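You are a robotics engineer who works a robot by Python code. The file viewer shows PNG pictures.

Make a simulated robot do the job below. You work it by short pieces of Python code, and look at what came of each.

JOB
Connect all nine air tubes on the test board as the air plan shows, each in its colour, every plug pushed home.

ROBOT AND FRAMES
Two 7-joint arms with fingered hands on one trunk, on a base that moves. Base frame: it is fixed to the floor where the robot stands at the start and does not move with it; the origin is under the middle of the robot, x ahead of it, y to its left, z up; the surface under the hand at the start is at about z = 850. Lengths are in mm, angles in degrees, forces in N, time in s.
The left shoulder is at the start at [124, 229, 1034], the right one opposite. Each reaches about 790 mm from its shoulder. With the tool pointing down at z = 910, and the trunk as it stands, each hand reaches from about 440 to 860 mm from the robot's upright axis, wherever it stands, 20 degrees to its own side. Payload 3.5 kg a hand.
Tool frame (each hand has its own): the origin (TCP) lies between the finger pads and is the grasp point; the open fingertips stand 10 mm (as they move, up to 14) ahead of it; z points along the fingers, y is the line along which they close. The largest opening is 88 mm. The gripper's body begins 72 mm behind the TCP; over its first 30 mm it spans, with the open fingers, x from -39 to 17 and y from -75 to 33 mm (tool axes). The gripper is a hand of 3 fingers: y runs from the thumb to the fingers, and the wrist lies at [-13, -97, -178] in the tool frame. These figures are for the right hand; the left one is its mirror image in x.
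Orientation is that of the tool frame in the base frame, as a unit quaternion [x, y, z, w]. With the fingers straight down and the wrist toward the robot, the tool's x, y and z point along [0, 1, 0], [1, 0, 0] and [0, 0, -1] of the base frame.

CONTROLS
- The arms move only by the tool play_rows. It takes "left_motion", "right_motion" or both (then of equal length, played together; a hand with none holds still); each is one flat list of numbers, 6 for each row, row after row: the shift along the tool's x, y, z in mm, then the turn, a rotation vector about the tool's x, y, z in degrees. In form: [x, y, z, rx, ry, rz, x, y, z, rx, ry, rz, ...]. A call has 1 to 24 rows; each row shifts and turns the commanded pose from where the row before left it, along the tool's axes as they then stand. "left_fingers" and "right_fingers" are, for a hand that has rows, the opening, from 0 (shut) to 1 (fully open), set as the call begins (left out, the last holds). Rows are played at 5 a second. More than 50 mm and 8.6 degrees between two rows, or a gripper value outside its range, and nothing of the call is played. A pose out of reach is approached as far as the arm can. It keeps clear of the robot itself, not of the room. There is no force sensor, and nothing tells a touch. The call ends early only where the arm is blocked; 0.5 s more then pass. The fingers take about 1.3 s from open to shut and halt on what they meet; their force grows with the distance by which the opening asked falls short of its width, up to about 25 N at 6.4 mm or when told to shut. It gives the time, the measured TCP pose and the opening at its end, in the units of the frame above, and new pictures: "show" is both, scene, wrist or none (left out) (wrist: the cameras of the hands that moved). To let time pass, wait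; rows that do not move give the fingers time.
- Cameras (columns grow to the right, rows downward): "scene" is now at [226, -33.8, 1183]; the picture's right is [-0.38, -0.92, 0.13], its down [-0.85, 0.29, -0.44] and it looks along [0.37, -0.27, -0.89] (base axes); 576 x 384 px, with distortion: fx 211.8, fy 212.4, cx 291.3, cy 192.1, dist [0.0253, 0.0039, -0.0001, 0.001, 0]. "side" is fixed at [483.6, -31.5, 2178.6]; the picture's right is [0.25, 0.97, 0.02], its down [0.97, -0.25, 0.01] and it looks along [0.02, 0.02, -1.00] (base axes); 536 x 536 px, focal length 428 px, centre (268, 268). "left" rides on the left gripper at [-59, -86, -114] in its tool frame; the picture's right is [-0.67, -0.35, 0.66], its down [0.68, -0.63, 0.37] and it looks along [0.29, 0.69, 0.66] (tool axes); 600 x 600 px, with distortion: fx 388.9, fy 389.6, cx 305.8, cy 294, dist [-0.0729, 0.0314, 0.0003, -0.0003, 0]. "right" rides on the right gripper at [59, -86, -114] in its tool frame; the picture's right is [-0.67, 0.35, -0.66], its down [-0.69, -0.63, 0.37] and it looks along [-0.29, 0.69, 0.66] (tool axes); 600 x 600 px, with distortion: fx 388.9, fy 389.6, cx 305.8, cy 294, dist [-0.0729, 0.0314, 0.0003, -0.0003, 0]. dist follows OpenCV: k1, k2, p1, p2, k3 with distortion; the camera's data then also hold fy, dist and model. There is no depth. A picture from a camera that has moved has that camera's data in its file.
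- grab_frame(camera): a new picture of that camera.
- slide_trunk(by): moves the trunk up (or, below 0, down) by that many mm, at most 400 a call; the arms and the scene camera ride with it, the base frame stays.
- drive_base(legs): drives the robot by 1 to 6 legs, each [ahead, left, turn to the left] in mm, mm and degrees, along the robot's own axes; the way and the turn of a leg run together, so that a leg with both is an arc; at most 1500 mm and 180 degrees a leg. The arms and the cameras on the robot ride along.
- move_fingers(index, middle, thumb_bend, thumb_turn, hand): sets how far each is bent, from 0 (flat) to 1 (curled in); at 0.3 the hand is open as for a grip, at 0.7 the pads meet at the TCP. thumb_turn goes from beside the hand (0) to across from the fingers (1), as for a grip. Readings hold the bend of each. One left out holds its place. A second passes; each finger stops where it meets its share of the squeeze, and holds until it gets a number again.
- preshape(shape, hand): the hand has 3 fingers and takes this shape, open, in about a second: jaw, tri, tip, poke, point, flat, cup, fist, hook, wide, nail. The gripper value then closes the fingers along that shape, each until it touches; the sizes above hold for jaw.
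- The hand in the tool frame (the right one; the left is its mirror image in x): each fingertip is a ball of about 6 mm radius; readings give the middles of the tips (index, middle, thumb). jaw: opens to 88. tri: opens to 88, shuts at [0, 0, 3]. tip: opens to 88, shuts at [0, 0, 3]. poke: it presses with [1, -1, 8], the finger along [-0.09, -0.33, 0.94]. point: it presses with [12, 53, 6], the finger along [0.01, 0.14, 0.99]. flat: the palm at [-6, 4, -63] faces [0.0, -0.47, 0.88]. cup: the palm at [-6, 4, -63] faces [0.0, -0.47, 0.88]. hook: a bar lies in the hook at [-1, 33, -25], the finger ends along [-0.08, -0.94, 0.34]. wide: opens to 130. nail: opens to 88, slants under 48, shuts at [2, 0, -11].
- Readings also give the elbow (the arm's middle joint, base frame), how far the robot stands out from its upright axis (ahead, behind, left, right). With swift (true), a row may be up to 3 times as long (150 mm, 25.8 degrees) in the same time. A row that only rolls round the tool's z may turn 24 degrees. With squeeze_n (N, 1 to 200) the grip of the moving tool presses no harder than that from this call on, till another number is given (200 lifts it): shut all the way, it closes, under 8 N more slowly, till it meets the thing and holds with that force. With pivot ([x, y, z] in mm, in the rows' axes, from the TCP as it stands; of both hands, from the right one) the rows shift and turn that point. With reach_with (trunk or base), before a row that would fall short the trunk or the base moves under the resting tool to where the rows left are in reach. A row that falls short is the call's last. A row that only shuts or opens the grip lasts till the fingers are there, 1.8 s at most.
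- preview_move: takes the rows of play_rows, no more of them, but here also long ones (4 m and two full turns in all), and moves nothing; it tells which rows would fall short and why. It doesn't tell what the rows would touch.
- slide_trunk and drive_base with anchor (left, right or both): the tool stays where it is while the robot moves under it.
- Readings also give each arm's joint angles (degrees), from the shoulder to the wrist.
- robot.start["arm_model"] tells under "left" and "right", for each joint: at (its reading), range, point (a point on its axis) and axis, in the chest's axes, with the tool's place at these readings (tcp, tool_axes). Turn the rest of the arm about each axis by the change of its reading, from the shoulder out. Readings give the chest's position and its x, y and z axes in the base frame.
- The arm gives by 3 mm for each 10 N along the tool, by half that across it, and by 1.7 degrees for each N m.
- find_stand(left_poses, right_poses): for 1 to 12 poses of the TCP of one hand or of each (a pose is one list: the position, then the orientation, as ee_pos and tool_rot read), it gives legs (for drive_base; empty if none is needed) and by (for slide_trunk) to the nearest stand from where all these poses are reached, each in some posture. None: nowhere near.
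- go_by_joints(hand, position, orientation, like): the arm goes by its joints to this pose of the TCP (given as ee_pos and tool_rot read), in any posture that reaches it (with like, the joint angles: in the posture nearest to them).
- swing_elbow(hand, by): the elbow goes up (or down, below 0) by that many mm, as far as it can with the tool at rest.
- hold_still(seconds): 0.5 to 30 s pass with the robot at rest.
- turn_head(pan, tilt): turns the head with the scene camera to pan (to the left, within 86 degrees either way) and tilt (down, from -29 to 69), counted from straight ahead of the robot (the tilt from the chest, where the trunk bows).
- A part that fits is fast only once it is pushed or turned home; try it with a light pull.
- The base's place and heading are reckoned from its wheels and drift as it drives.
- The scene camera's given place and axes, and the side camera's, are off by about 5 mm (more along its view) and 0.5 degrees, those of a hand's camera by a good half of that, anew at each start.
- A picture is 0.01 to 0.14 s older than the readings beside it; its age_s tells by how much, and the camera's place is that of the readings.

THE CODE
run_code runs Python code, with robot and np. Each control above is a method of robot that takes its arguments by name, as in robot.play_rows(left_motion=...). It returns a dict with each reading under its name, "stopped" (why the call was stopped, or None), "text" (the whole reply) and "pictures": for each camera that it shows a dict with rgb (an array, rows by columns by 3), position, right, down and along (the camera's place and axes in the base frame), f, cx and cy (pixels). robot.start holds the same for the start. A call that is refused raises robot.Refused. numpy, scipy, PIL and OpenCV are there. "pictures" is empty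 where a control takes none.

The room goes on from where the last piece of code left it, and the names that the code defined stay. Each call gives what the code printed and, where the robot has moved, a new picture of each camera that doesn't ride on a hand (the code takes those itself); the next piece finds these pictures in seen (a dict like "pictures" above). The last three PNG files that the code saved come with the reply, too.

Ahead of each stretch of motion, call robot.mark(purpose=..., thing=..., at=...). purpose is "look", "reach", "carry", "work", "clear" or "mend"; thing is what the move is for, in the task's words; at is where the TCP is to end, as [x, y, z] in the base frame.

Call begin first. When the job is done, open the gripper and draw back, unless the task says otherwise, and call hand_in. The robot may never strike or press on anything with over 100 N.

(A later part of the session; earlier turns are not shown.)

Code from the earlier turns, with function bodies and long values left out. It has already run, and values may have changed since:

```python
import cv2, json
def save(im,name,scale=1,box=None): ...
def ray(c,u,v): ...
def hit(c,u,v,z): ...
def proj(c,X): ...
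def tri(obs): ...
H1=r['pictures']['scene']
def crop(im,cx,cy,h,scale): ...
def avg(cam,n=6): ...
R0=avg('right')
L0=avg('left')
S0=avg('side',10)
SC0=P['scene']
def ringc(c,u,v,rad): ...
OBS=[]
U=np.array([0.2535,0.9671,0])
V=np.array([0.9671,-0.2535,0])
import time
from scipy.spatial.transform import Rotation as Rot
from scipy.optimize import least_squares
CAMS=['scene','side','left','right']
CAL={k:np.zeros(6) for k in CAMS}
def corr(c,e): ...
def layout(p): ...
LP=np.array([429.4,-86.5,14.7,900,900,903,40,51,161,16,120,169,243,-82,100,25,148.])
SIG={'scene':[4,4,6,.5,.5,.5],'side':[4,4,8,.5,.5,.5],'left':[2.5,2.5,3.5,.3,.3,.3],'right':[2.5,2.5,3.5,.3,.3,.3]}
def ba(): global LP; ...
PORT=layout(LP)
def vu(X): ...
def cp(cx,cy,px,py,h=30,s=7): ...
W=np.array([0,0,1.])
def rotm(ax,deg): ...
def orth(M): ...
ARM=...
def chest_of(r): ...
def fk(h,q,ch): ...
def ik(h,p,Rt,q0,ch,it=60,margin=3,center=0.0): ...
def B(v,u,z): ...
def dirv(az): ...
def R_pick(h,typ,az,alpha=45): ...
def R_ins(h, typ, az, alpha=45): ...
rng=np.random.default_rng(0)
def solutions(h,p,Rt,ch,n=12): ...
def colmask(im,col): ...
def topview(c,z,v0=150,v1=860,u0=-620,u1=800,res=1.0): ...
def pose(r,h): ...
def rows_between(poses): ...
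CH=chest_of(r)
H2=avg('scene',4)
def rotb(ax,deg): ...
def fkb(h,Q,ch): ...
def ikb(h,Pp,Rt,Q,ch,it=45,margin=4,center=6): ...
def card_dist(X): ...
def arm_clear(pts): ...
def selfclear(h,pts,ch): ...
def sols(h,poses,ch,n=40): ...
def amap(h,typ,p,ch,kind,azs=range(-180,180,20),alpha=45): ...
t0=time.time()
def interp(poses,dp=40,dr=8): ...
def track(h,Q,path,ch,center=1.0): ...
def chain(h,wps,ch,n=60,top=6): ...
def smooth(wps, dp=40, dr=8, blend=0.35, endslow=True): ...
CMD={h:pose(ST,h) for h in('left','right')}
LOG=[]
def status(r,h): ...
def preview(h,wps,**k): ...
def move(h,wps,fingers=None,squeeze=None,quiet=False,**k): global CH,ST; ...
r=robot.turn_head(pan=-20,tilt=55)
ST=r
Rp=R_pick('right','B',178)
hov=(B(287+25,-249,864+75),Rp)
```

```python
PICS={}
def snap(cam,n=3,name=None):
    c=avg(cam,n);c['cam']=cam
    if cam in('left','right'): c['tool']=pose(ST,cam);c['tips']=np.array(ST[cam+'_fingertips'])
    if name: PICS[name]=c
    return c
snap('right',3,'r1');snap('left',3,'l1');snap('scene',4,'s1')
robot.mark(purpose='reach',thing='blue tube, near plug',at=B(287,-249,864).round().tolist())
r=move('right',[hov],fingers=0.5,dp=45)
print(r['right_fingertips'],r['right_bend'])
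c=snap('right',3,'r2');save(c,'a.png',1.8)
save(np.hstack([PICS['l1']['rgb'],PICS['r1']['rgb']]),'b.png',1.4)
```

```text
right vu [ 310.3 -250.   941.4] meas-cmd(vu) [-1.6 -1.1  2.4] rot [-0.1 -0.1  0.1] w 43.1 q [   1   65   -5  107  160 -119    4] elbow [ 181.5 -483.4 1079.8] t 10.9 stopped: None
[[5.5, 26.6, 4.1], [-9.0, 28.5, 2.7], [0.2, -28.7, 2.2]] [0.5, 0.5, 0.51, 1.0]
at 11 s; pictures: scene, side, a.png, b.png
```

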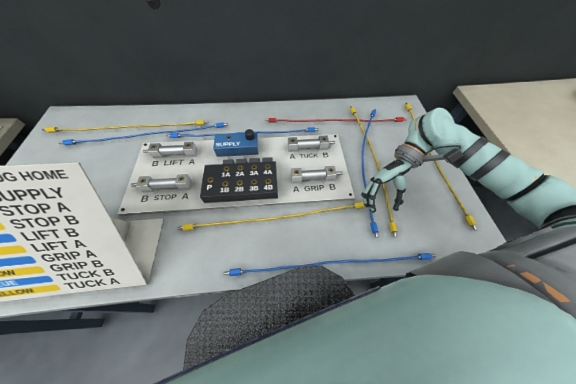

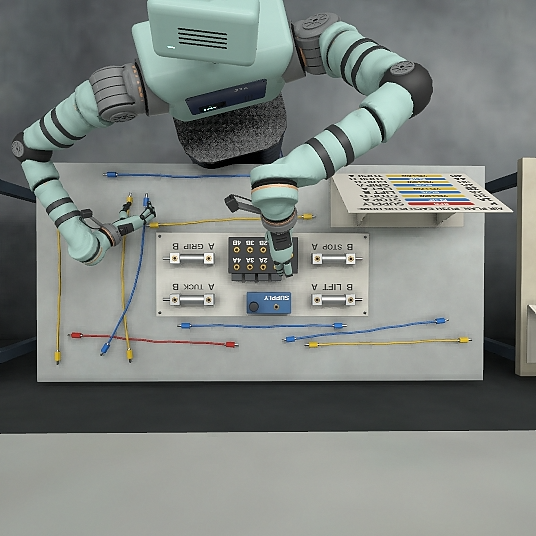

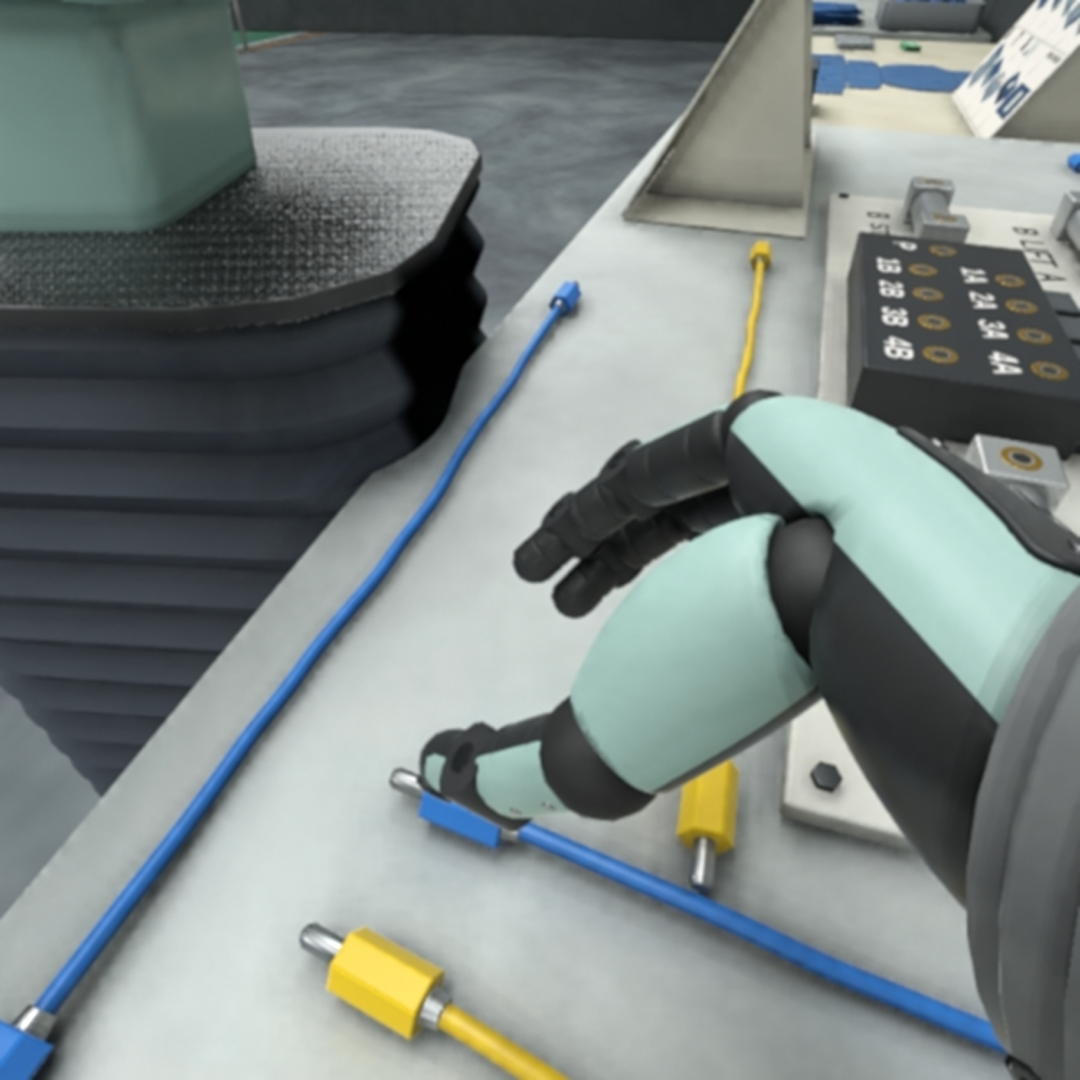

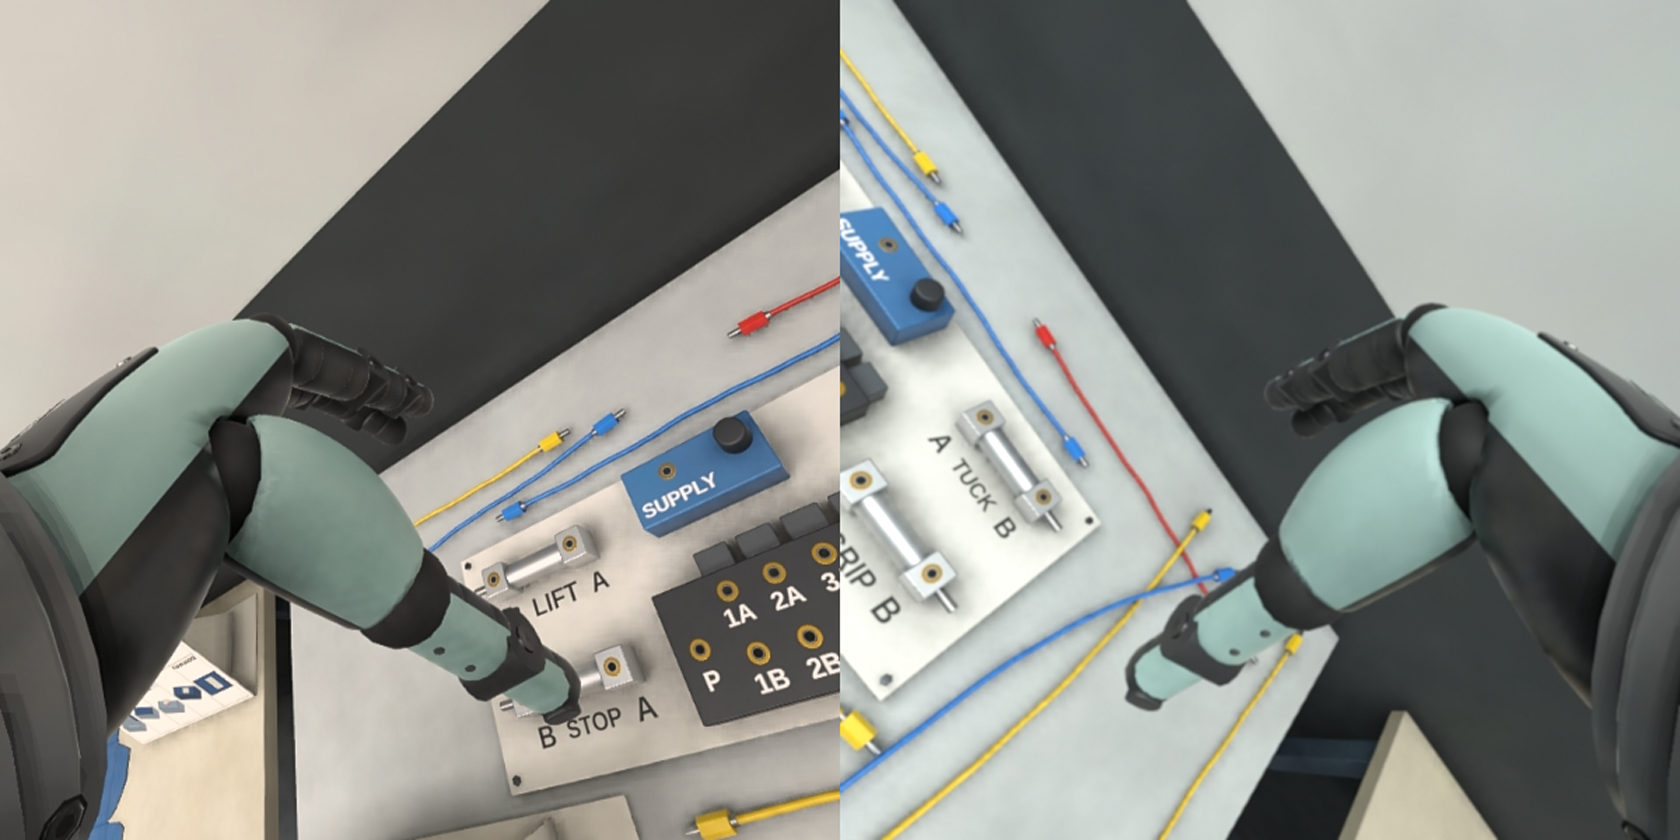

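```python
from scipy.ndimage import map_coordinates, gaussian_filter
def cc(c): return corr(c,CAL[c['cam']])
def portfit(c,X,search=7,rin=0,rout=12):
    k=cc(c);im=np.array(c['rgb']).astype(float)
    p0=proj(k,X)
    if not(8<p0[0]<im.shape[1]-8 and 8<p0[1]<im.shape[0]-8) or (X-k['position'])@k['along']<30: return None
    rs=np.arange(0.5,rout,0.75);an=np.linspace(0,2*np.pi,36,endpoint=False)
    G=(rs[:,None,None]*np.stack([np.cos(an),np.sin(an),0*an],1)[None]).reshape(-1,3)
    off=proj(k,X+G)-p0
    br=im[...,0]-im[...,2];lum=im.mean(2)
    def samp(ch,p): return map_coordinates(ch,[off[:,1]+p[1],off[:,0]+p[0]],order=1,mode='nearest').reshape(len(rs),-1)
    ring=(rs>5.8)&(rs<8.6);outm=(rs>10.2)|(rs<3.5)
    best=None
    for dx in np.arange(-search,search+.1,1):
        for dy in np.arange(-search,search+.1,1):
            s=samp(br,p0+[dx,dy]);sc=np.percentile(s[ring],25)-s[outm].mean()
            if best is None or sc>best[0]: best=(sc,p0+[dx,dy])
    zone=rs>4.2
    def res(p):
        s=samp(br,p)[zone];return (s-s.mean(1,keepdims=True)).ravel()
    s=least_squares(res,best[1],diff_step=None,x_scale=1,loss='soft_l1',f_scale=10,jac=lambda p:np.stack([(res(p+[.25,0])-res(p-[.25,0]))*2,(res(p+[0,.25])-res(p-[0,.25]))*2],1))
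    return s.x,best[0],np.sqrt(np.mean(s.fun**2)),s.x-p0,samp(br,s.x).mean(1)
def addports(c,search=7,minsc=18,skip=(),only=None,show=True):
    got=[]
    for k,X in PORT.items():
        if k in skip or (only is not None and k not in only): continue
        f=portfit(c,X,search)
        if f is None: continue
        if f[1]>minsc and f[2]<0.45*f[1]: OBS.append((c['cam'],c,k,*f[0]));got.append('%s(%.1f,%.1f|%d/%d)'%(k,*f[3],f[1],f[2]))
    if show: print(c['cam'],' '.join(got))
for c,n in[(S0,'side'),(SC0,'scene'),(L0,'left'),(R0,'right'),(H1,'scene'),(H2,'scene')]: c['cam']=n
OLD=OBS;OBS=[o for o in OLD if o[0] in('side',)]
for c in[SC0,H1,L0,R0,PICS['l1'],PICS['r1'],PICS['r2'],PICS['s1']]: addports(c,search=5 if c['cam']=='scene' else 7,minsc=14)
s,sd=ba();PORT=layout(LP);print(LP.round(2),sd[:17].round(2));print({k:v.round(2) for k,v in CAL.items()});print(sd[17:].reshape(4,6).round(2));print(np.sqrt(np.mean(s.fun**2)))
def resid():
    cur=None
    for cn,c,k,u,v in OBS:
        if c is not cur: print('\n',cn,end=' ');cur=c
        print(k,(proj(cc(c),PORT[k])-[u,v]).round(1),end=' ')
    print()
resid()
print(portfit(L0,PORT['2B'])[4].round())
save(crop(PICS['r2'],215,510,75,7),'a.png')
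```

```text
scene 1A(-0.2,-0.2|24/5) 1B(-0.2,-0.3|32/5) 2A(-0.1,-0.2|25/5) 2B(-0.1,-0.3|31/4) 3A(0.0,-0.2|23/3) 3B(0.0,-0.2|29/4) 4A(0.1,-0.1|23/4) 4B(0.1,-0.2|30/4) P(-0.3,-0.3|30/5) STOPA(-0.1,-0.1|29/4) LIFTB(0.2,0.1|15/6) GRIPA(0.1,-0.0|19/2) GRIPB(-0.1,0.0|16/3)
scene STOPA(0.9,0.1|29/6) STOPB(0.2,0.0|14/4)
left 1A(-0.2,-0.3|78/3) 1B(-0.1,-0.4|86/3) 2A(-0.2,-0.4|82/3) 2B(-0.1,-0.5|94/3) 3A(-0.2,-0.5|86/3) P(-0.2,-0.4|81/4) SUP(-0.4,-0.3|52/5) STOPB(0.7,-0.1|50/4) LIFTA(0.1,-0.1|43/3)
right 4A(0.8,0.2|69/5) SUP(0.5,-0.1|29/7) GRIPA(0.6,0.2|64/3) GRIPB(0.2,0.0|61/3) TUCKA(0.2,0.5|36/4) TUCKB(-0.1,0.3|34/4)
left 1A(-1.1,-0.5|75/4) 1B(-1.0,-0.5|89/3) 2A(-1.1,-0.6|77/4) 2B(-1.0,-0.7|93/4) 3A(-1.2,-0.8|80/4) P(-1.1,-0.4|79/4) SUP(-1.2,-0.3|47/4) STOPA(-0.6,-0.1|54/4) LIFTA(-1.0,-0.1|40/4) LIFTB(-0.8,0.1|33/4)
right SUP(0.3,-0.1|27/6) GRIPA(-0.2,-0.0|55/4) GRIPB(-0.5,0.1|52/3) TUCKA(-0.1,0.3|32/2) TUCKB(-0.4,0.4|26/2)
right 3A(-2.4,1.2|18/8) 3B(-2.4,1.0|21/8) 4A(-2.6,1.1|25/7) 4B(-2.6,0.9|25/8) GRIPA(-3.2,1.5|35/7)
scene 
[429.7  -82.73  14.66 893.61 891.74 897.49  40.03  52.14 162.14  16.02
 120.1  172.31 243.96 -84.11 101.94  26.03 150.93] [1.14 1.04 0.09 2.3  2.26 2.46 0.15 0.2  0.54 0.25 0.59 0.76 0.74 0.41
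 0.33 0.26 0.44]
{'scene': array([-3.07,  5.42, -1.78, -0.13, -0.3 , -0.1 ]), 'side': array([ 0.63, -0.13, -6.21,  0.01,  0.11, -0.2 ]), 'left': array([-2.52,  0.3 , -2.01,  0.15,  0.33,  0.26]), 'right': array([ 0.1 ,  3.7 , -2.83,  0.04,  0.09,  0.14])}
[[1.   2.21 1.21 0.23 0.14 0.09]
 [3.74 3.76 3.17 0.17 0.17 0.13]
 [1.82 1.32 0.93 0.09 0.07 0.09]
 [1.56 1.99 0.76 0.1  0.08 0.09]]
0.3359310380185548

 side 2A [ 0. -0.] 3A [ 0.1 -0. ] 4A [ 0. -0.] 2B [ 0.  -0.1] 3B [ 0. -0.] 4B [-0. -0.] P [ 0.  -0.1] SUP [-0.   0.1] STOPA [ 0.1 -0. ] STOPB [-0. -0.] LIFTA [-0.1 -0. ] LIFTB [-0.   0.1] GRIPA [ 0.1 -0. ] GRIPB [ 0.  -0.1] TUCKA [-0.   0.2] TUCKB [-0.1  0.2] 
 scene 1A [-0.  0.] 1B [-0.  0.] 2A [-0. -0.] 2B [0.  0.1] 3A [ 0. -0.] 3B [ 0. -0.] 4A [-0.  -0.1] 4B [ 0. -0.] P [-0.  0.] STOPA [0. 0.] LIFTB [-0.   0.1] GRIPA [-0. -0.] GRIPB [ 0. -0.] 
 scene STOPA [-0.1  0. ] STOPB [0.1 0.1] 
 left 1A [ 0. -0.] 1B [ 0.1 -0.1] 2A [-0. -0.] 2B [ 0. -0.] 3A [-0. -0.] P [-0.  0.] SUP [-0.   0.1] STOPB [-0.4  0.1] LIFTA [-0.1  0.1] 
 right 4A [ 0.1 -0. ] SUP [0.2 0.1] GRIPA [-0.1  0. ] GRIPB [-0.1  0. ] TUCKA [-0.1  0.1] TUCKB [-0.1  0.1] 
 left 1A [ 0. -0.] 1B [-0. -0.] 2A [0.  0.1] 2B [-0.1  0. ] 3A [0.  0.1] P [ 0. -0.] SUP [0.1 0. ] STOPA [ 0.  -0.2] LIFTA [ 0.2 -0.1] LIFTB [ 0.1 -0.2] 
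 right SUP [-0.2 -0.3] GRIPA [-0.   0.1] GRIPB [ 0.2 -0. ] TUCKA [-0. -0.] TUCKB [ 0.1 -0.1] 
 right 3A [-0.1 -0.1] 3B [-0. -0.] 4A [0. 0.] 4B [0.  0.1] GRIPA [ 0.1 -0. ] 
[  3.   2.   2.   3.   8.  25.  59.  97. 117. 114.  88.  49.  18.   5.
   2.   2.]
at 11 s; pictures: a.png
```

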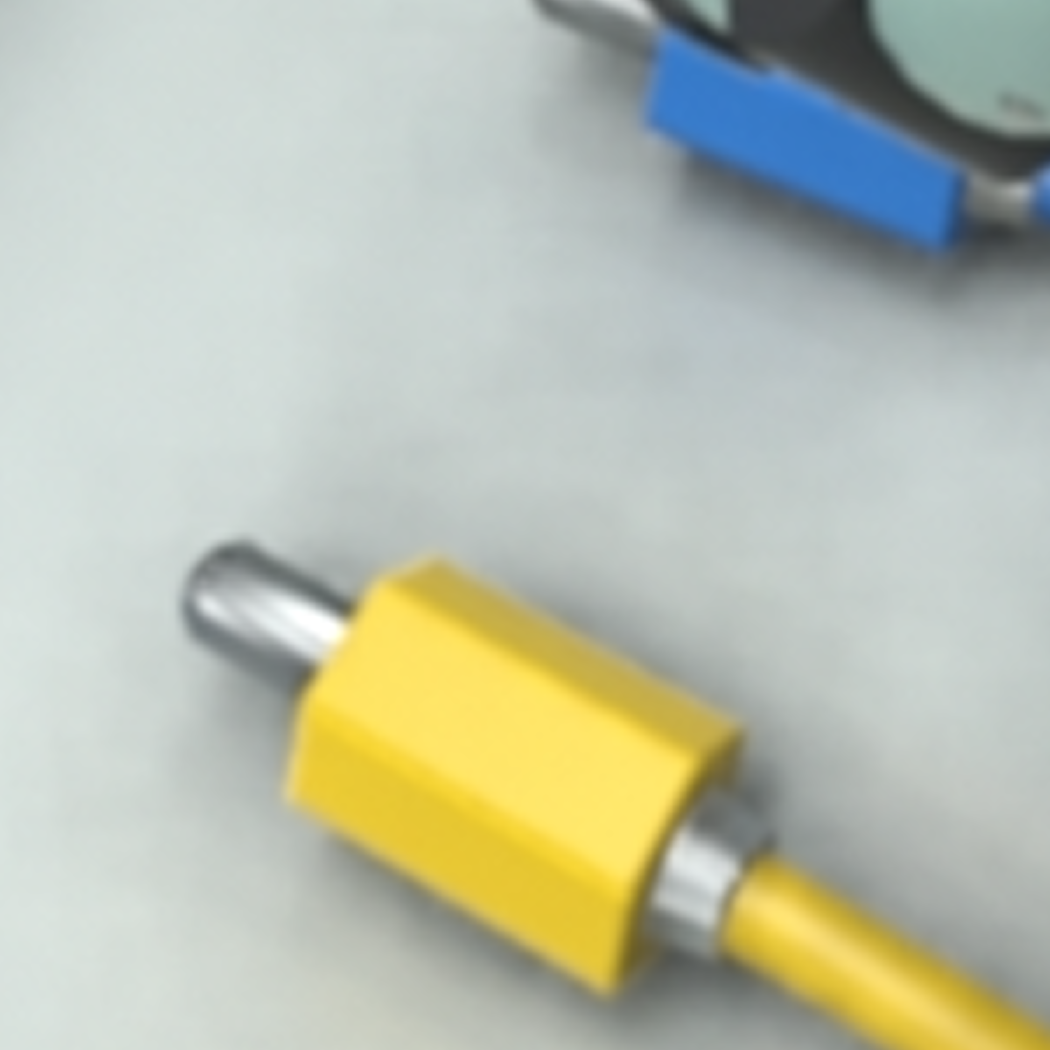

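```python
from scipy.spatial import ConvexHull
def ba():
    global LP,PORT
    groups={}
    for cn,c,k,u,v in OBS: groups.setdefault(id(c),[cn,c,[],[]]);groups[id(c)][2].append(k);groups[id(c)][3].append((u,v))
    def res(x):
        L=layout(x[:17]);E={k:x[17+6*i:23+6*i] for i,k in enumerate(CAMS)};out=[]
        for cn,c,ks,uv in groups.values():
            out.append(((np.atleast_2d(proj(corr(c,E[cn]),[L[k] for k in ks]))-uv)/0.2).ravel())
        for k in CAMS: out.append(E[k]/SIG[k])
        out.append(np.array([(x[6]-40)/0.05,(x[7]-52)/0.1]))
        return np.concatenate(out)
    s=least_squares(res,np.concatenate([LP]+[CAL[k] for k in CAMS]),loss='soft_l1')
    LP=s.x[:17];PORT=layout(LP)
    for i,k in enumerate(CAMS): CAL[k]=s.x[17+6*i:23+6*i]
    sd=np.sqrt(np.diag(np.linalg.inv(s.jac.T@s.jac)))
    print('LP',LP.round(2),'sd',sd[:6].round(2),'rms',np.sqrt(np.mean(s.fun**2)).round(2))
    for i,k in enumerate(CAMS[2:]): print(k,CAL[k].round(2),sd[29+6*i:35+6*i].round(2))
    return s,sd
ba()
DIM=dict(R=9.5,L=26.,rs=3.5,Ls=15.,rc=4.5,Lc=5.)
def hexverts(c,Rm,D=None):
    D=D or DIM
    an=np.radians(np.arange(6)*60);ring=D['R']*(np.cos(an)[:,None]*Rm[:,0]+np.sin(an)[:,None]*Rm[:,1])
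    return np.vstack([c+ring+Rm[:,2]*D['L']/2,c+ring-Rm[:,2]*D['L']/2])
def lying(az):
    a=dirv(az);x=np.cross(W,a);return orth(np.stack([x,np.cross(a,x),a],1))
def circ(c,Rm,t,r,n=24):
    an=np.linspace(0,2*np.pi,n,endpoint=False);return c+Rm[:,2]*t+r*(np.cos(an)[:,None]*Rm[:,0]+np.sin(an)[:,None]*Rm[:,1])
def stempts(c,Rm,D=None):
    D=D or DIM;h=D['L']/2
    return np.vstack([circ(c,Rm,h,D['rs']),circ(c,Rm,h+D['Ls']-1.5,D['rs']),circ(c,Rm,h+D['Ls'],D['rs']-1.2)])
def collarpts(c,Rm,D=None):
    D=D or DIM;h=D['L']/2
    return np.vstack([circ(c,Rm,-h,D['rc']),circ(c,Rm,-h-D['Lc'],D['rc'])])
def colorness(im,col):
    im=np.array(im).astype(float);r,g,b=im[...,0],im[...,1],im[...,2]
    if col=='y': return (r+g)/2-b
    if col=='b': return b-r
    if col=='r': return r-(g+b)/2
def inpoly(pts,p,m=0):
    hull=cv2.convexHull(np.float32(pts));return cv2.pointPolygonTest(hull,(float(p[0]),float(p[1])),True)>-m
def edgesamples(c,col,cen,Rm,D,srch,mask=None):
    k=cc(c);ch=c.setdefault('_c'+col,colorness(c['rgb'],col));Vx=hexverts(cen,Rm,D);p=proj(k,Vx);hv=ConvexHull(p).vertices;ctr=p.mean(0)
    toward=(k['position']-cen)@Rm[:,2]
    ps=proj(k,stempts(cen,Rm,D));pc=proj(k,np.vstack([collarpts(cen,Rm,D),circ(cen,Rm,-30,4)]))
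    out=[];ts=np.arange(-srch-3,srch+3.01,0.25)
    ref=np.percentile(map_coordinates(ch,((p-ctr)*0.55+ctr)[:,::-1].T,order=1,mode='nearest'),75)
    for i,j in zip(hv,np.roll(hv,-1)):
        e=p[j]-p[i];Ln=np.linalg.norm(e);n=np.array([e[1],-e[0]])/Ln
        if n@(p[i]-ctr)<0:n=-n
        for t in np.linspace(0,1,int(max(3,Ln/2.5))+2)[1:-1]:
            q=p[i]+e*t
            if min(t,1-t)*Ln<1.5 or not(4<q[0]<ch.shape[1]-5 and 4<q[1]<ch.shape[0]-5): continue
            if toward>-DIM['L']/2 and inpoly(ps,q,1.5): continue
            if inpoly(pc,q,1.5) and (toward<DIM['L']/2 or inpoly(pc,q+4*n,1.5)): continue
            if mask is not None and mask(q): continue
            pr=map_coordinates(ch,[q[1]+ts*n[1],q[0]+ts*n[0]],order=1,mode='nearest')
            g=pr[:-8]-pr[8:];tg=ts[4:-4];ok=np.abs(tg)<=srch
            okk=ok&(np.r_[pr[14:],np.full(6,pr[-1])]<0.3*ref)
            if not okk.any(): continue
            m=np.argmax(np.where(okk,g,-1e9))
            if g[m]<0.2*ref: continue
            lo=max(m-6,0);hi=min(m+7,len(g));w=np.clip(g[lo:hi]-0.4*g[m],0,None);t0=(w*tg[lo:hi]).sum()/w.sum()
            out.append((i,j,q+t0*n))
    return out
def edgeres(k,Vx,es):
    if not es: return np.zeros(0)
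    p=proj(k,Vx);I=[e[0] for e in es];J=[e[1] for e in es];q=np.array([e[2] for e in es])
    e=p[J]-p[I];n=np.stack([e[:,1],-e[:,0]],1)/np.linalg.norm(e,axis=1)[:,None]
    return ((q-p[I])*n).sum(1)
def overlay(c,cen,Rm,h=None,scale=None,extra=(),es=(),size=560):
    k=cc(c);p=proj(k,hexverts(cen,Rm));ctr=proj(k,cen+Rm[:,2]*5)
    if h is None: h=36*k['f']/((cen-k['position'])@k['along'])
    scale=size/(2*h);im=crop(c,ctr[0],ctr[1],h,scale);im=cv2.resize(im,(size,size))
    T=lambda q:np.int32(np.round((np.atleast_2d(q)-ctr+h)*scale*16))
    for P_,colr in[(p,(255,0,255)),(proj(k,stempts(cen,Rm)),(0,255,0)),(proj(k,collarpts(cen,Rm)),(0,255,0))]:
        hv=ConvexHull(P_).vertices;cv2.polylines(im,[T(P_[hv])],True,colr,1,cv2.LINE_AA,4)
    for q in p: cv2.circle(im,tuple(int(x) for x in T(q)[0]),24,(255,0,255),-1,cv2.LINE_AA,4)
    for e in es: cv2.circle(im,tuple(int(x) for x in T(e[2])[0]),20,(0,0,0),-1,cv2.LINE_AA,4)
    for X in extra: cv2.polylines(im,[T(proj(k,X))],True,(255,0,0),1,cv2.LINE_AA,4)
    return im
r2=PICS['r2']
items=[dict(x=[361,-227,-88],col='y',v=[R0,r2,PICS['r1']]),dict(x=[289,-301,172],col='y',v=[r2]),dict(x=[729,10,85],col='r',v=[L0,R0,PICS['l1'],PICS['r1']]),dict(x=[711,195,-83],col='b',v=[L0,R0,PICS['l1'],PICS['r1']])]
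x=np.array([856,9.5,26]+sum([it['x'] for it in items],[]),float)
for srch in[9,6,4,2.5,2]:
    D=dict(DIM,R=x[1],L=x[2]);ES=[]
    for i,it in enumerate(items):
        v,u,az=x[3+3*i:6+3*i]
        for c in it['v']: ES.append((i,cc(c),edgesamples(c,it['col'],B(v,u,x[0]),lying(az),D,srch),c))
    def res(x):
        D=dict(DIM,R=x[1],L=x[2]);return np.concatenate([edgeres(k,hexverts(B(x[3+3*i],x[4+3*i],x[0]),lying(x[5+3*i]),D),es) for i,k,es,c in ES])
    s=least_squares(res,x,loss='cauchy',f_scale=max(0.3,srch/5));x=s.x;print(x.round(2),len(s.fun),np.median(np.abs(s.fun)).round(2))
DIM.update(R=x[1],L=x[2])
t=[overlay(c,B(x[3+3*i],x[4+3*i],x[0]),lying(x[5+3*i]),es=es) for i,k,es,c in ES[:6]]
save(np.vstack([np.hstack(t[:3]),np.hstack(t[3:])]),'a.png')
```

```text
LP [429.7  -82.59  14.65 893.94 892.01 897.86  40.01  52.07 162.05  16.
 120.01 172.18 243.85 -84.07 101.93  26.03 150.89] sd [0.91 0.58 0.06 1.61 1.62 1.72] rms 0.46
left [-2.76  0.35 -2.02  0.15  0.34  0.26] [1.38 1.09 0.63 0.05 0.04 0.05]
right [ 0.12  3.48 -2.94  0.05  0.09  0.13] [1.32 1.29 0.49 0.06 0.05 0.05]
[ 855.74    8.38   24.89  360.54 -227.01  -86.91  286.56 -303.13  172.98
  731.18    8.51   86.55  714.15  195.53  -82.95] 295 0.34
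[ 855.68    8.39   25.35  360.51 -226.87  -86.62  286.61 -303.12  173.05
  731.2     8.43   86.57  714.23  195.32  -83.3 ] 271 0.29
[ 855.61    8.41   25.34  360.49 -226.87  -86.61  286.59 -303.11  173.07
  731.22    8.46   86.57  714.22  195.37  -83.11] 270 0.28
[ 855.57    8.43   25.33  360.44 -226.87  -86.61  286.58 -303.1   173.06
  731.19    8.47   86.69  714.19  195.31  -83.2 ] 270 0.25
[ 855.6     8.45   25.34  360.41 -226.85  -86.64  286.6  -303.1   173.06
  731.13    8.45   86.84  714.15  195.3   -83.22] 270 0.23
at 11 s; pictures: a.png
```

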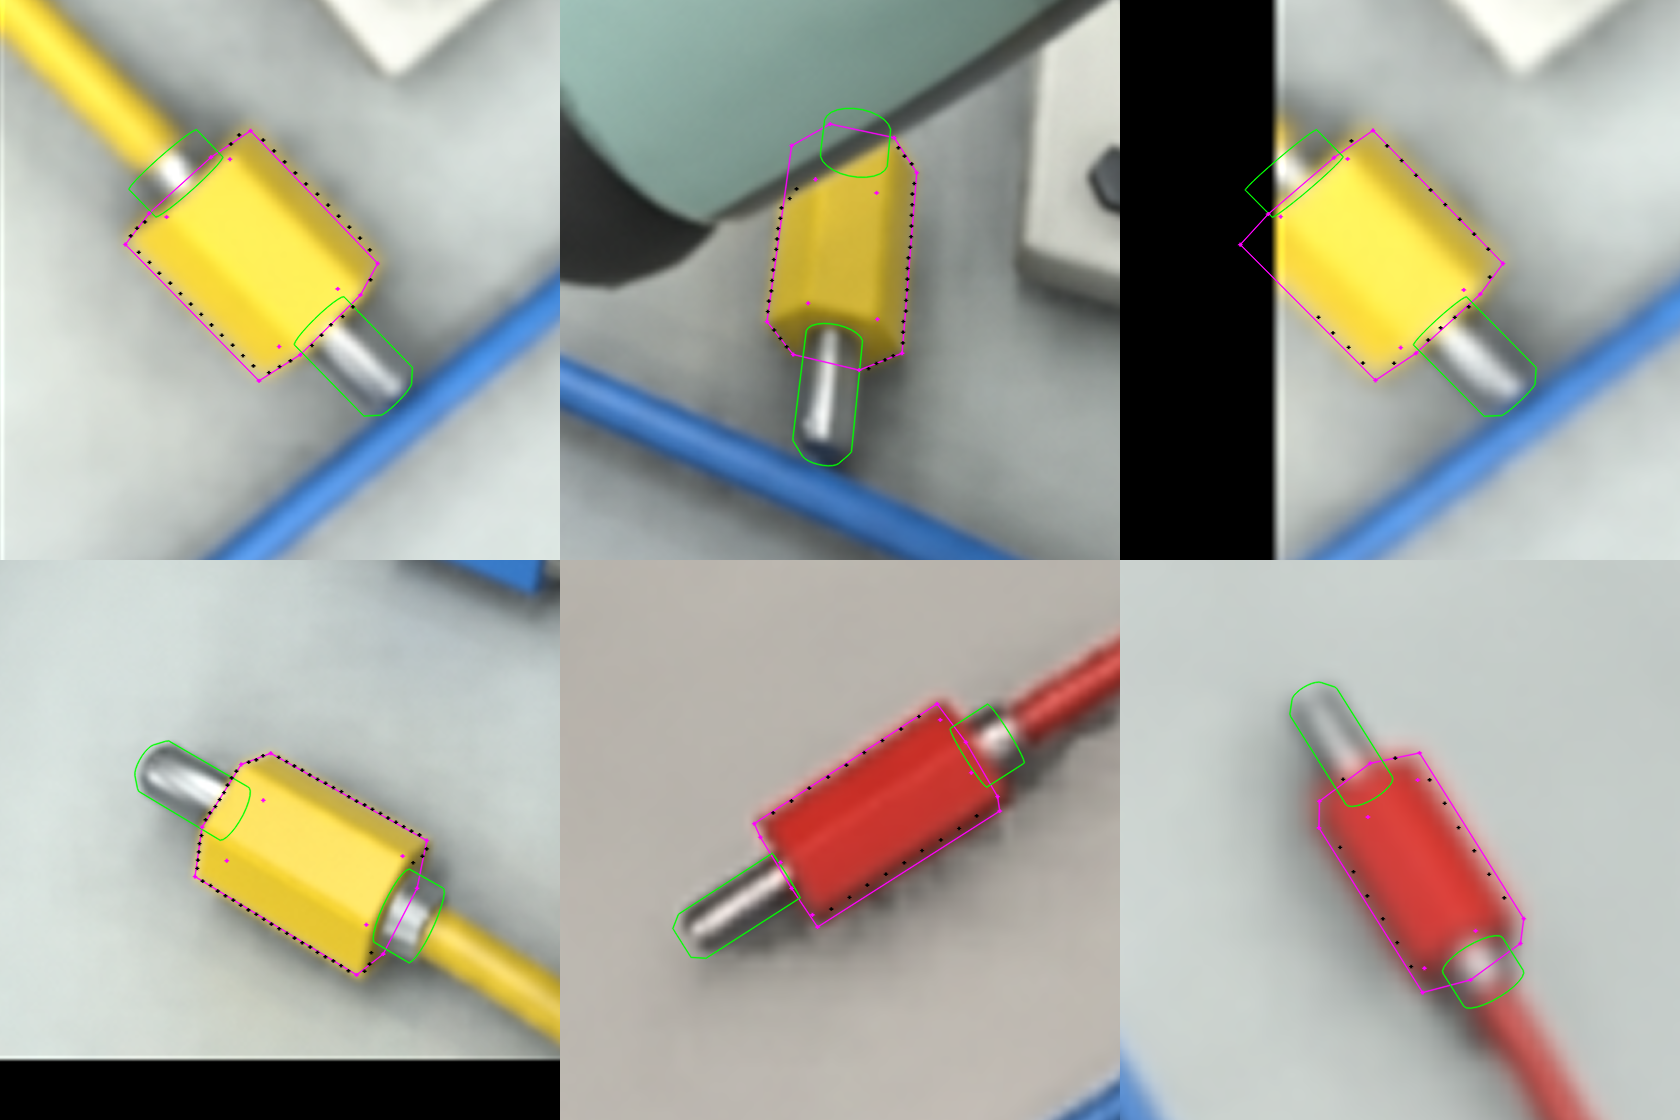

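```python
DIM.update(R=8.5,L=25.5,rs=3.0,Ls=14.5,rc=4.0,Lc=5.)
def tipsview(c,size=560,h=60,at=None):
    k=cc(c);p,R=c['tool'];tp=c['tips']@R.T+p;q=proj(k,tp);ctr=q[:2].mean(0) if at is None else q[at];sc=size/(2*h)
    im=cv2.resize(crop(c,ctr[0],ctr[1],h,sc),(size,size));im=(255*(im/255.)**0.6).astype(np.uint8)
    for X,qq in zip(tp,q):
        d=X-k['position'];d/=np.linalg.norm(d);a=np.cross(d,W);a/=np.linalg.norm(a);b=np.cross(d,a)
        an=np.linspace(0,2*np.pi,30);P_=proj(k,X+6*(np.cos(an)[:,None]*a+np.sin(an)[:,None]*b))
        cv2.polylines(im,[np.int32((P_-ctr+h)*sc*16)],True,(255,0,0),1,cv2.LINE_AA,4)
    return im
t=[tipsview(r2,h=45),tipsview(r2,h=45,at=2),tipsview(PICS['r1'],h=45),tipsview(PICS['r1'],h=45,at=2),tipsview(PICS['l1'],h=45),tipsview(PICS['l1'],h=45,at=2)]
save(np.vstack([np.hstack(t[:3]),np.hstack(t[3:])]),'a.png')
ZP=855.6
def fit_lying(views,col,v,u,az,z=None,freez=False,srchs=(9,6,4,2.5,2),show=None,mask=None):
    z=ZP if z is None else z
    x=np.array([v,u,az,z],float)
    for srch in srchs:
        ES=[(cc(c),edgesamples(c,col,B(x[0],x[1],x[3]),lying(x[2]),DIM,srch,mask),c) for c in views]
        f=lambda y:np.concatenate([edgeres(k,hexverts(B(y[0],y[1],y[3]),lying(y[2])),es) for k,es,c in ES]+[[(y[3]-z)*(0.05 if freez else 30)],(y[:3]-x[:3])*0.01])
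        s=least_squares(f,x,loss='cauchy',f_scale=max(0.3,srch/5));x=s.x
    print('plug',x.round(1),len(s.fun),np.median(np.abs(s.fun)).round(2))
    if show: save(np.hstack([overlay(c,B(x[0],x[1],x[3]),lying(x[2]),es=es) for k,es,c in ES]),show)
    return x
x=fit_lying([r2,PICS['s1'],SC0],'b',285,-251,178,show='b.png')
```

```text
plug [ 288.7 -251.5  175.6  855.6] 47 0.11
at 11 s; pictures: a.png, b.png
```

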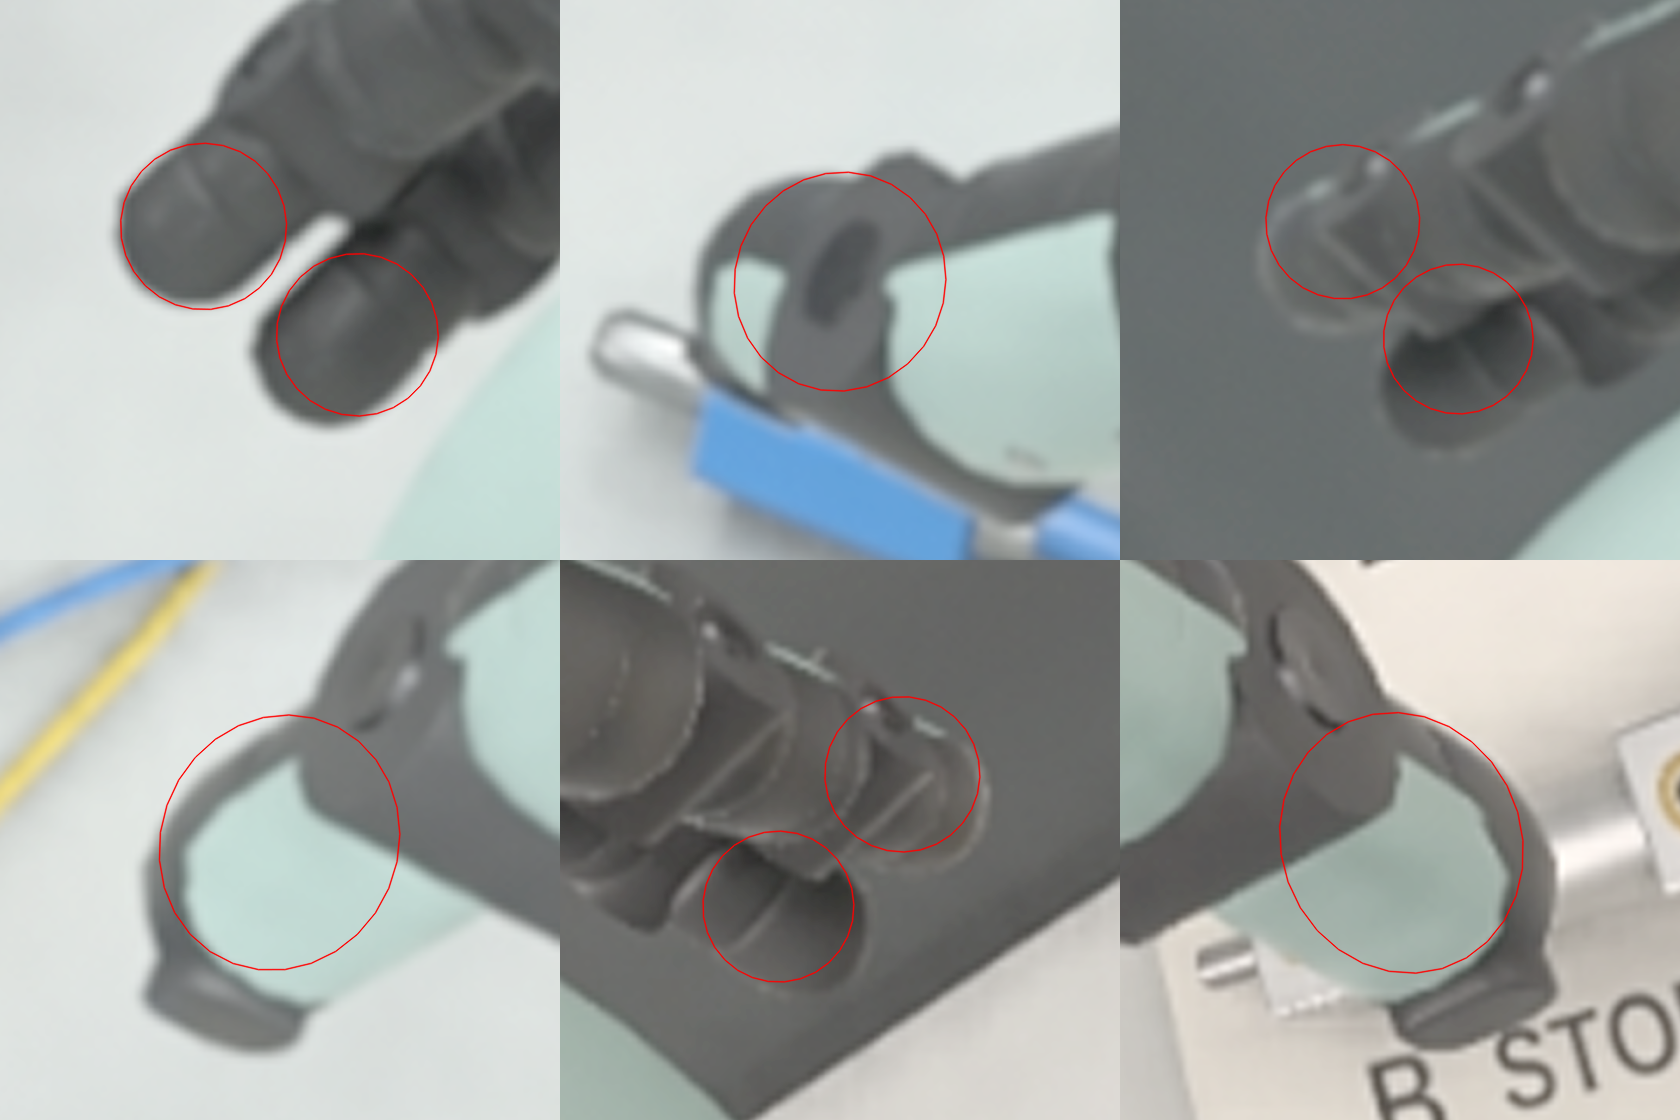

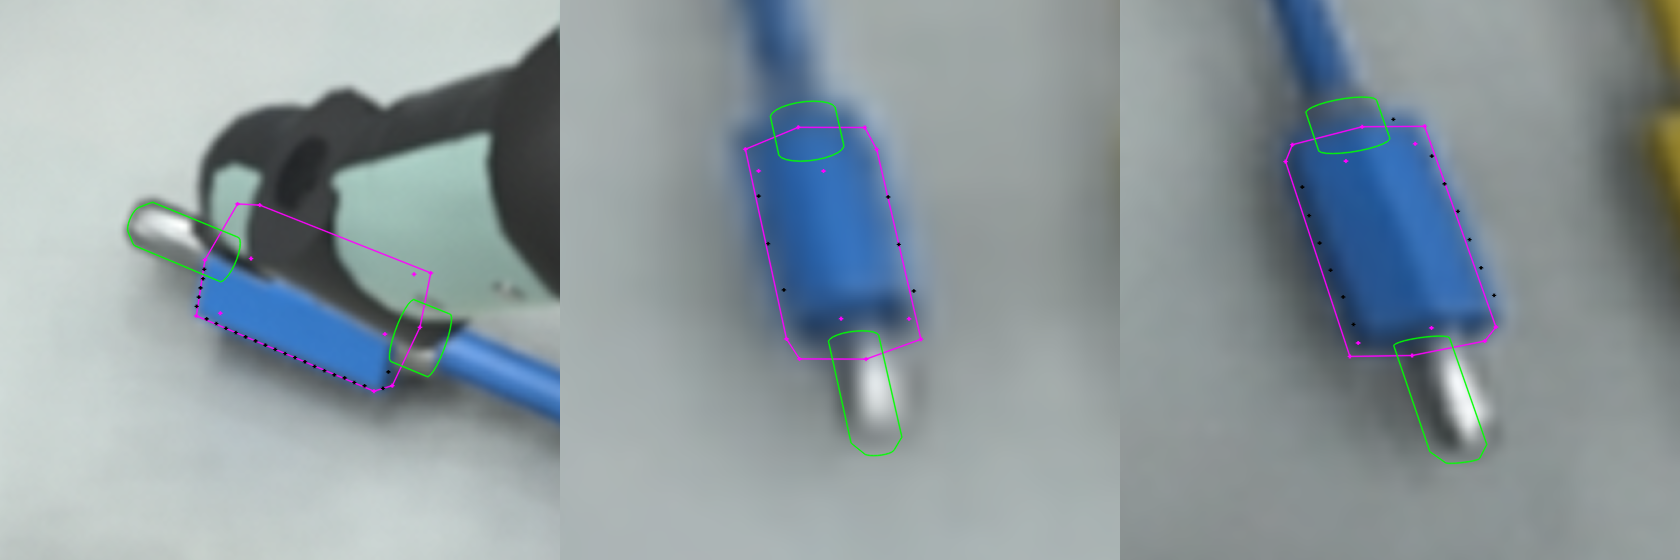

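```python
def fresh(h=None):
    global ST,CH
    r=robot.grab_frame(camera='side');ST=r;CH=chest_of(r)
    if h: CMD[h]=pose(r,h)
    return r
def grasp_pose(h,x,alpha=45,roll=6,back=4.0,low=0.0,typ='B'):
    s=dirv(x[2]);c=B(x[0],x[1],x[3]);R=R_pick(h,typ,x[2],alpha)
    R2=rotm(s,roll)@R
    if R2[2,1]<0 and roll>0 or R2[2,1]>0 and roll<0: R2=rotm(s,-roll)@R   # thumb side down
    mx=1 if h=='right' else -1
    tips=np.array([[5.3*mx,13.5,3.7],[-9*mx,14,2.8],[0,-14.5,2.6]])@R2.T
    p=c-s*back;p[2]=x[3]+low-tips[:,2].min()
    lat=np.cross(W,s);p=p-lat*((tips[2]+tips[np.argmin(tips[:2,2])])/2@lat)
    return p,R2
r=fresh();status(r,'right');CMD['right']=pose(r,'right')
G=grasp_pose('right',x,low=1.5);print(vu(G[0]))
r=move('right',[(G[0]+25*W,G[1]),G],dp=25)
c=snap('right',3,'r3');fresh();status(ST,'right');print(ST['right_fingertips'])
addports(c);ba()
save(c,'a.png',1.6)
x=fit_lying([c,r2],'b',*x[:3],freez=True,show='b.png')
```

```text
Traceback (most recent call last):
  File "code16", line 16, in <module>
    r=fresh();status(r,'right');CMD['right']=pose(r,'right')
  File "code16", line 4, in fresh
    r=robot.grab_frame(camera='side');ST=r;CH=chest_of(r)
                                              ~~~~~~~~^^^
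  File "code6", line 11, in chest_of
    def chest_of(r): return np.array(r['chest position']),orth(np.array(r['chest axes']).T)
                                     ~^^^^^^^^^^^^^^^^^^
KeyError: 'chest position'
at 11 s; pictures: none, as the robot has not moved
```

```python
q=robot.grab_frame(camera='right');print(q['text']);print(q['pictures']['right']['position'],r2['position'])
print(LOG[-1])
```

```text
taken
[ 249.8 -413.5 1065.2] [ 249.8 -413.5 1065.2]
time_s: 10.9
left_ee_pos: [467.0, 15.6, 1302.8]
left_tool_rot: [0.706, 0.708, 0.001, 0.0]
left_grip_width: 87.7
left_shape: jaw
left_bend: [0.3, 0.3, 0.3, 0.97]
left_fingertips: [[-5.2, 49.4, 2.2], [10.1, 50.2, 3.0], [-0.3, -49.6, 0.6]]
left_joint angles: [136.0, 47.6, -89.1, 92.6, 128.2, -97.3, 103.3]
left_elbow: [258.4, 294.4, 1449.4]
right_ee_pos: [236.8, -320.6, 941.4]
right_tool_rot: [0.135, 0.914, 0.056, -0.378]
right_grip_width: 43.1
right_shape: jaw
right_bend: [0.5, 0.5, 0.51, 1.0]
right_fingertips: [[5.5, 26.6, 4.1], [-9.0, 28.5, 2.7], [0.2, -28.7, 2.2]]
right_joint angles: [0.8, 65.3, -4.8, 107.2, 159.6, -119.3, 4.0]
right_elbow: [53.0, -513.7, 1079.8]
right joints allow a turn about the tool's z of: [140.0, 0.0]
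trunk travel left (down, up): [-285.0, 170.0]
robot x, y, heading: [2.3, -6.3, -0.1]
stands out: [531.0, 230.0, 355.0, 586.0]
chest position: [-3.5, -1.4, 1209.0]
chest axes: [[0.9968, 0.0001, -0.0802], [0.0, 1.0, 0.0014], [0.0802, -0.0014, 0.9968]]
head pan, tilt: [-20.0, 55.0]
at 11 s; pictures: none, as the robot has not moved
```

```python
ST=r if 'right_ee_pos' in r else None
if ST is None: print('no r')
print(type(r),r.get('time_s'))
def sync(h): CMD[h]=pose(ST,h)
CH=chest_of(ST)
sync('right');sync('left')
G=grasp_pose('right',x,low=1.5);print(vu(G[0]))
r=move('right',[(G[0]+25*W,G[1]),G],dp=25)
c=snap('right',3,'r3');print(ST['right_fingertips'])
addports(c);ba()
save(c,'a.png',1.6)
x=fit_lying([c,r2],'b',*x[:3],freez=True,show='b.png')
```

```text
<class 'dict'> 10.9
[ 292.5 -251.9  863.9]
right vu [ 291.3 -250.8  865. ] meas-cmd(vu) [-1.3  1.2  1.1] rot [ 0.2  0.2 -0.1] w 43.1 q [  -5   53   -4   99  152 -121   -7] elbow [ 148.2 -457.6 1025.2] t 12.3 stopped: None
[[5.5, 26.6, 4.1], [-9.0, 28.5, 2.7], [0.2, -28.7, 2.2]]
right 
LP [429.7  -82.59  14.65 893.94 892.01 897.86  40.01  52.07 162.05  16.
 120.01 172.18 243.85 -84.07 101.93  26.03 150.89] sd [0.91 0.58 0.06 1.61 1.62 1.72] rms 0.46
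left [-2.76  0.35 -2.02  0.15  0.34  0.26] [1.38 1.09 0.63 0.05 0.04 0.05]
right [ 0.12  3.48 -2.94  0.05  0.09  0.13] [1.32 1.29 0.49 0.06 0.05 0.05]
plug [ 289.6 -252.3  174.5  857.9] 96 0.15
at 12 s; pictures: scene, side, a.png, b.png
```

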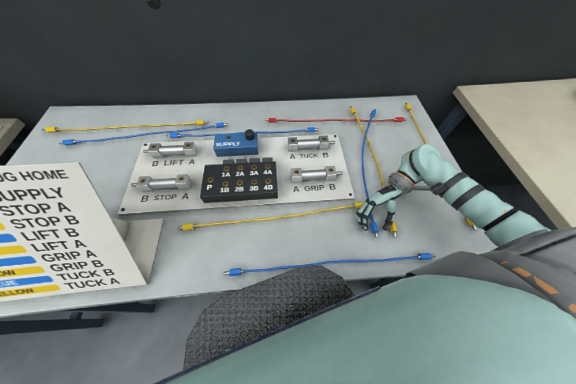

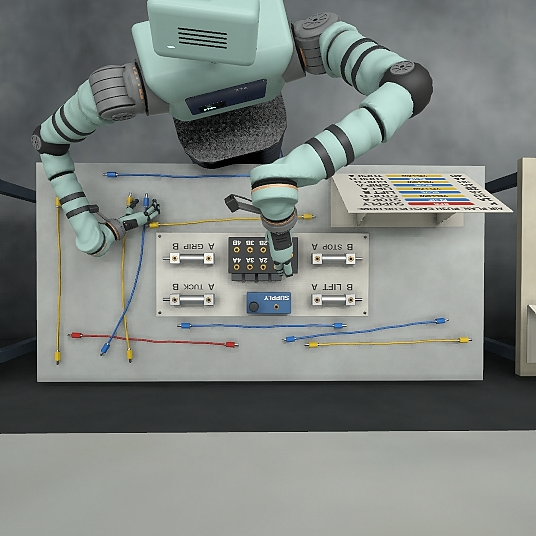

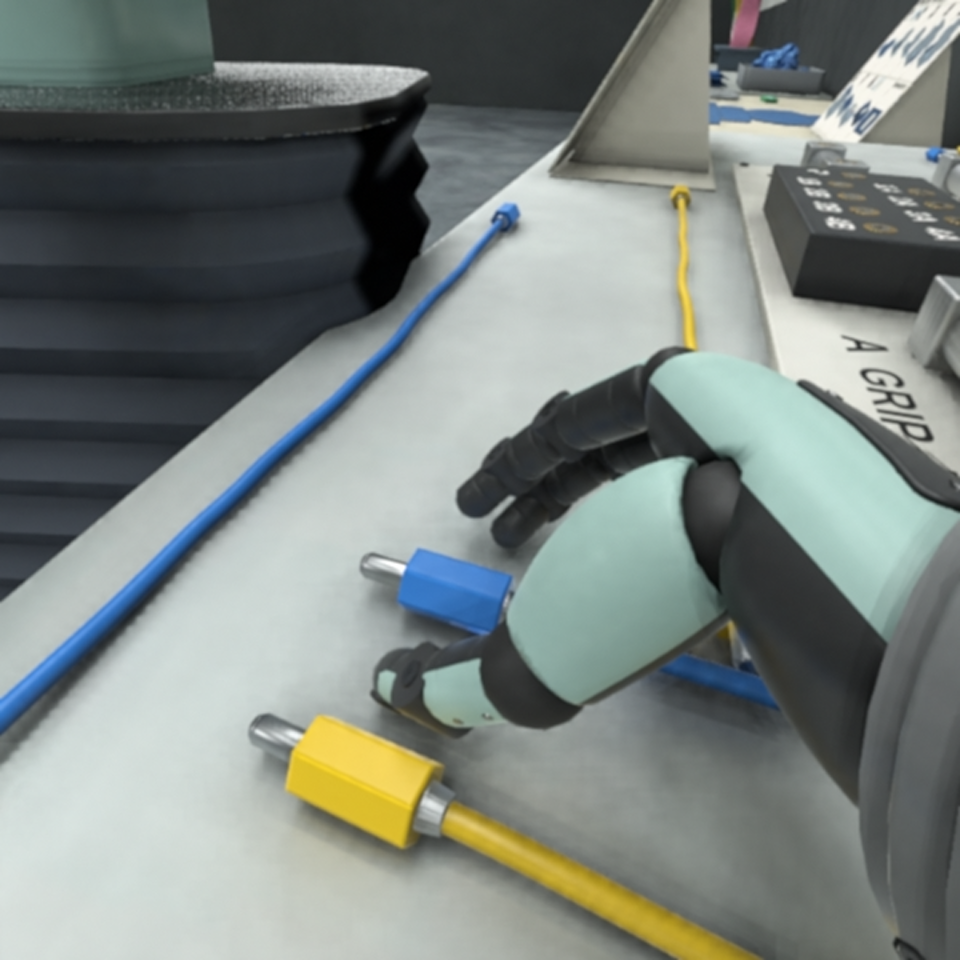

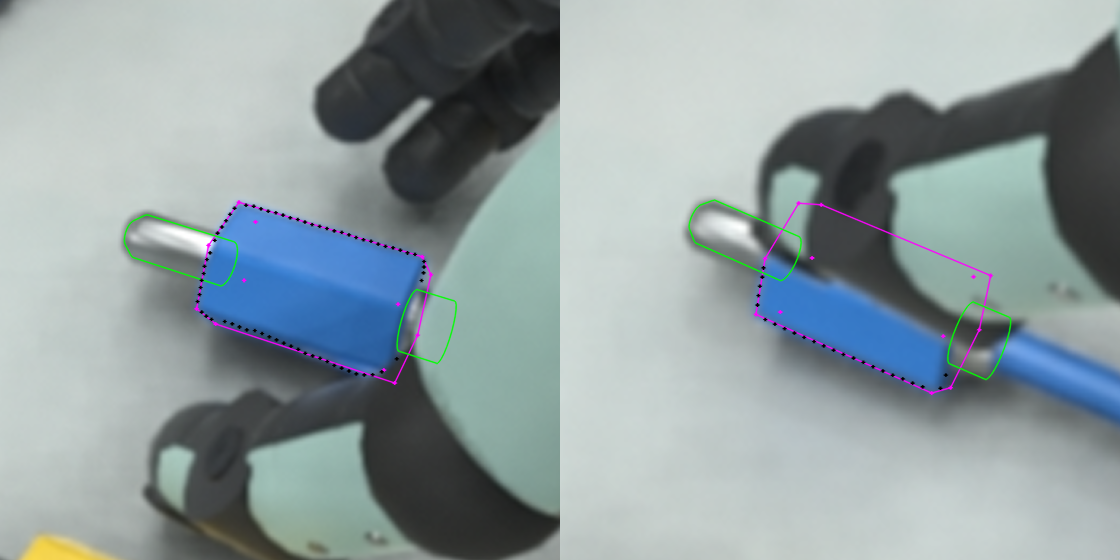

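```python
r3=PICS['r3']
xy=fit_lying([r3,r2],'y',286.6,-303.1,173,freez=True,show='b.png')
p,R=pose(ST,'right');print([vu(p+R@t) for t in np.array(ST['right_fingertips'])])
```

```text
plug [ 287.  -303.2  172.8  856.3] 151 0.13
[array([ 286.4, -224. ,  868.7]), array([ 297.8, -222. ,  859.7]), array([ 287.5, -279. ,  860.6])]
at 12 s; pictures: b.png
```

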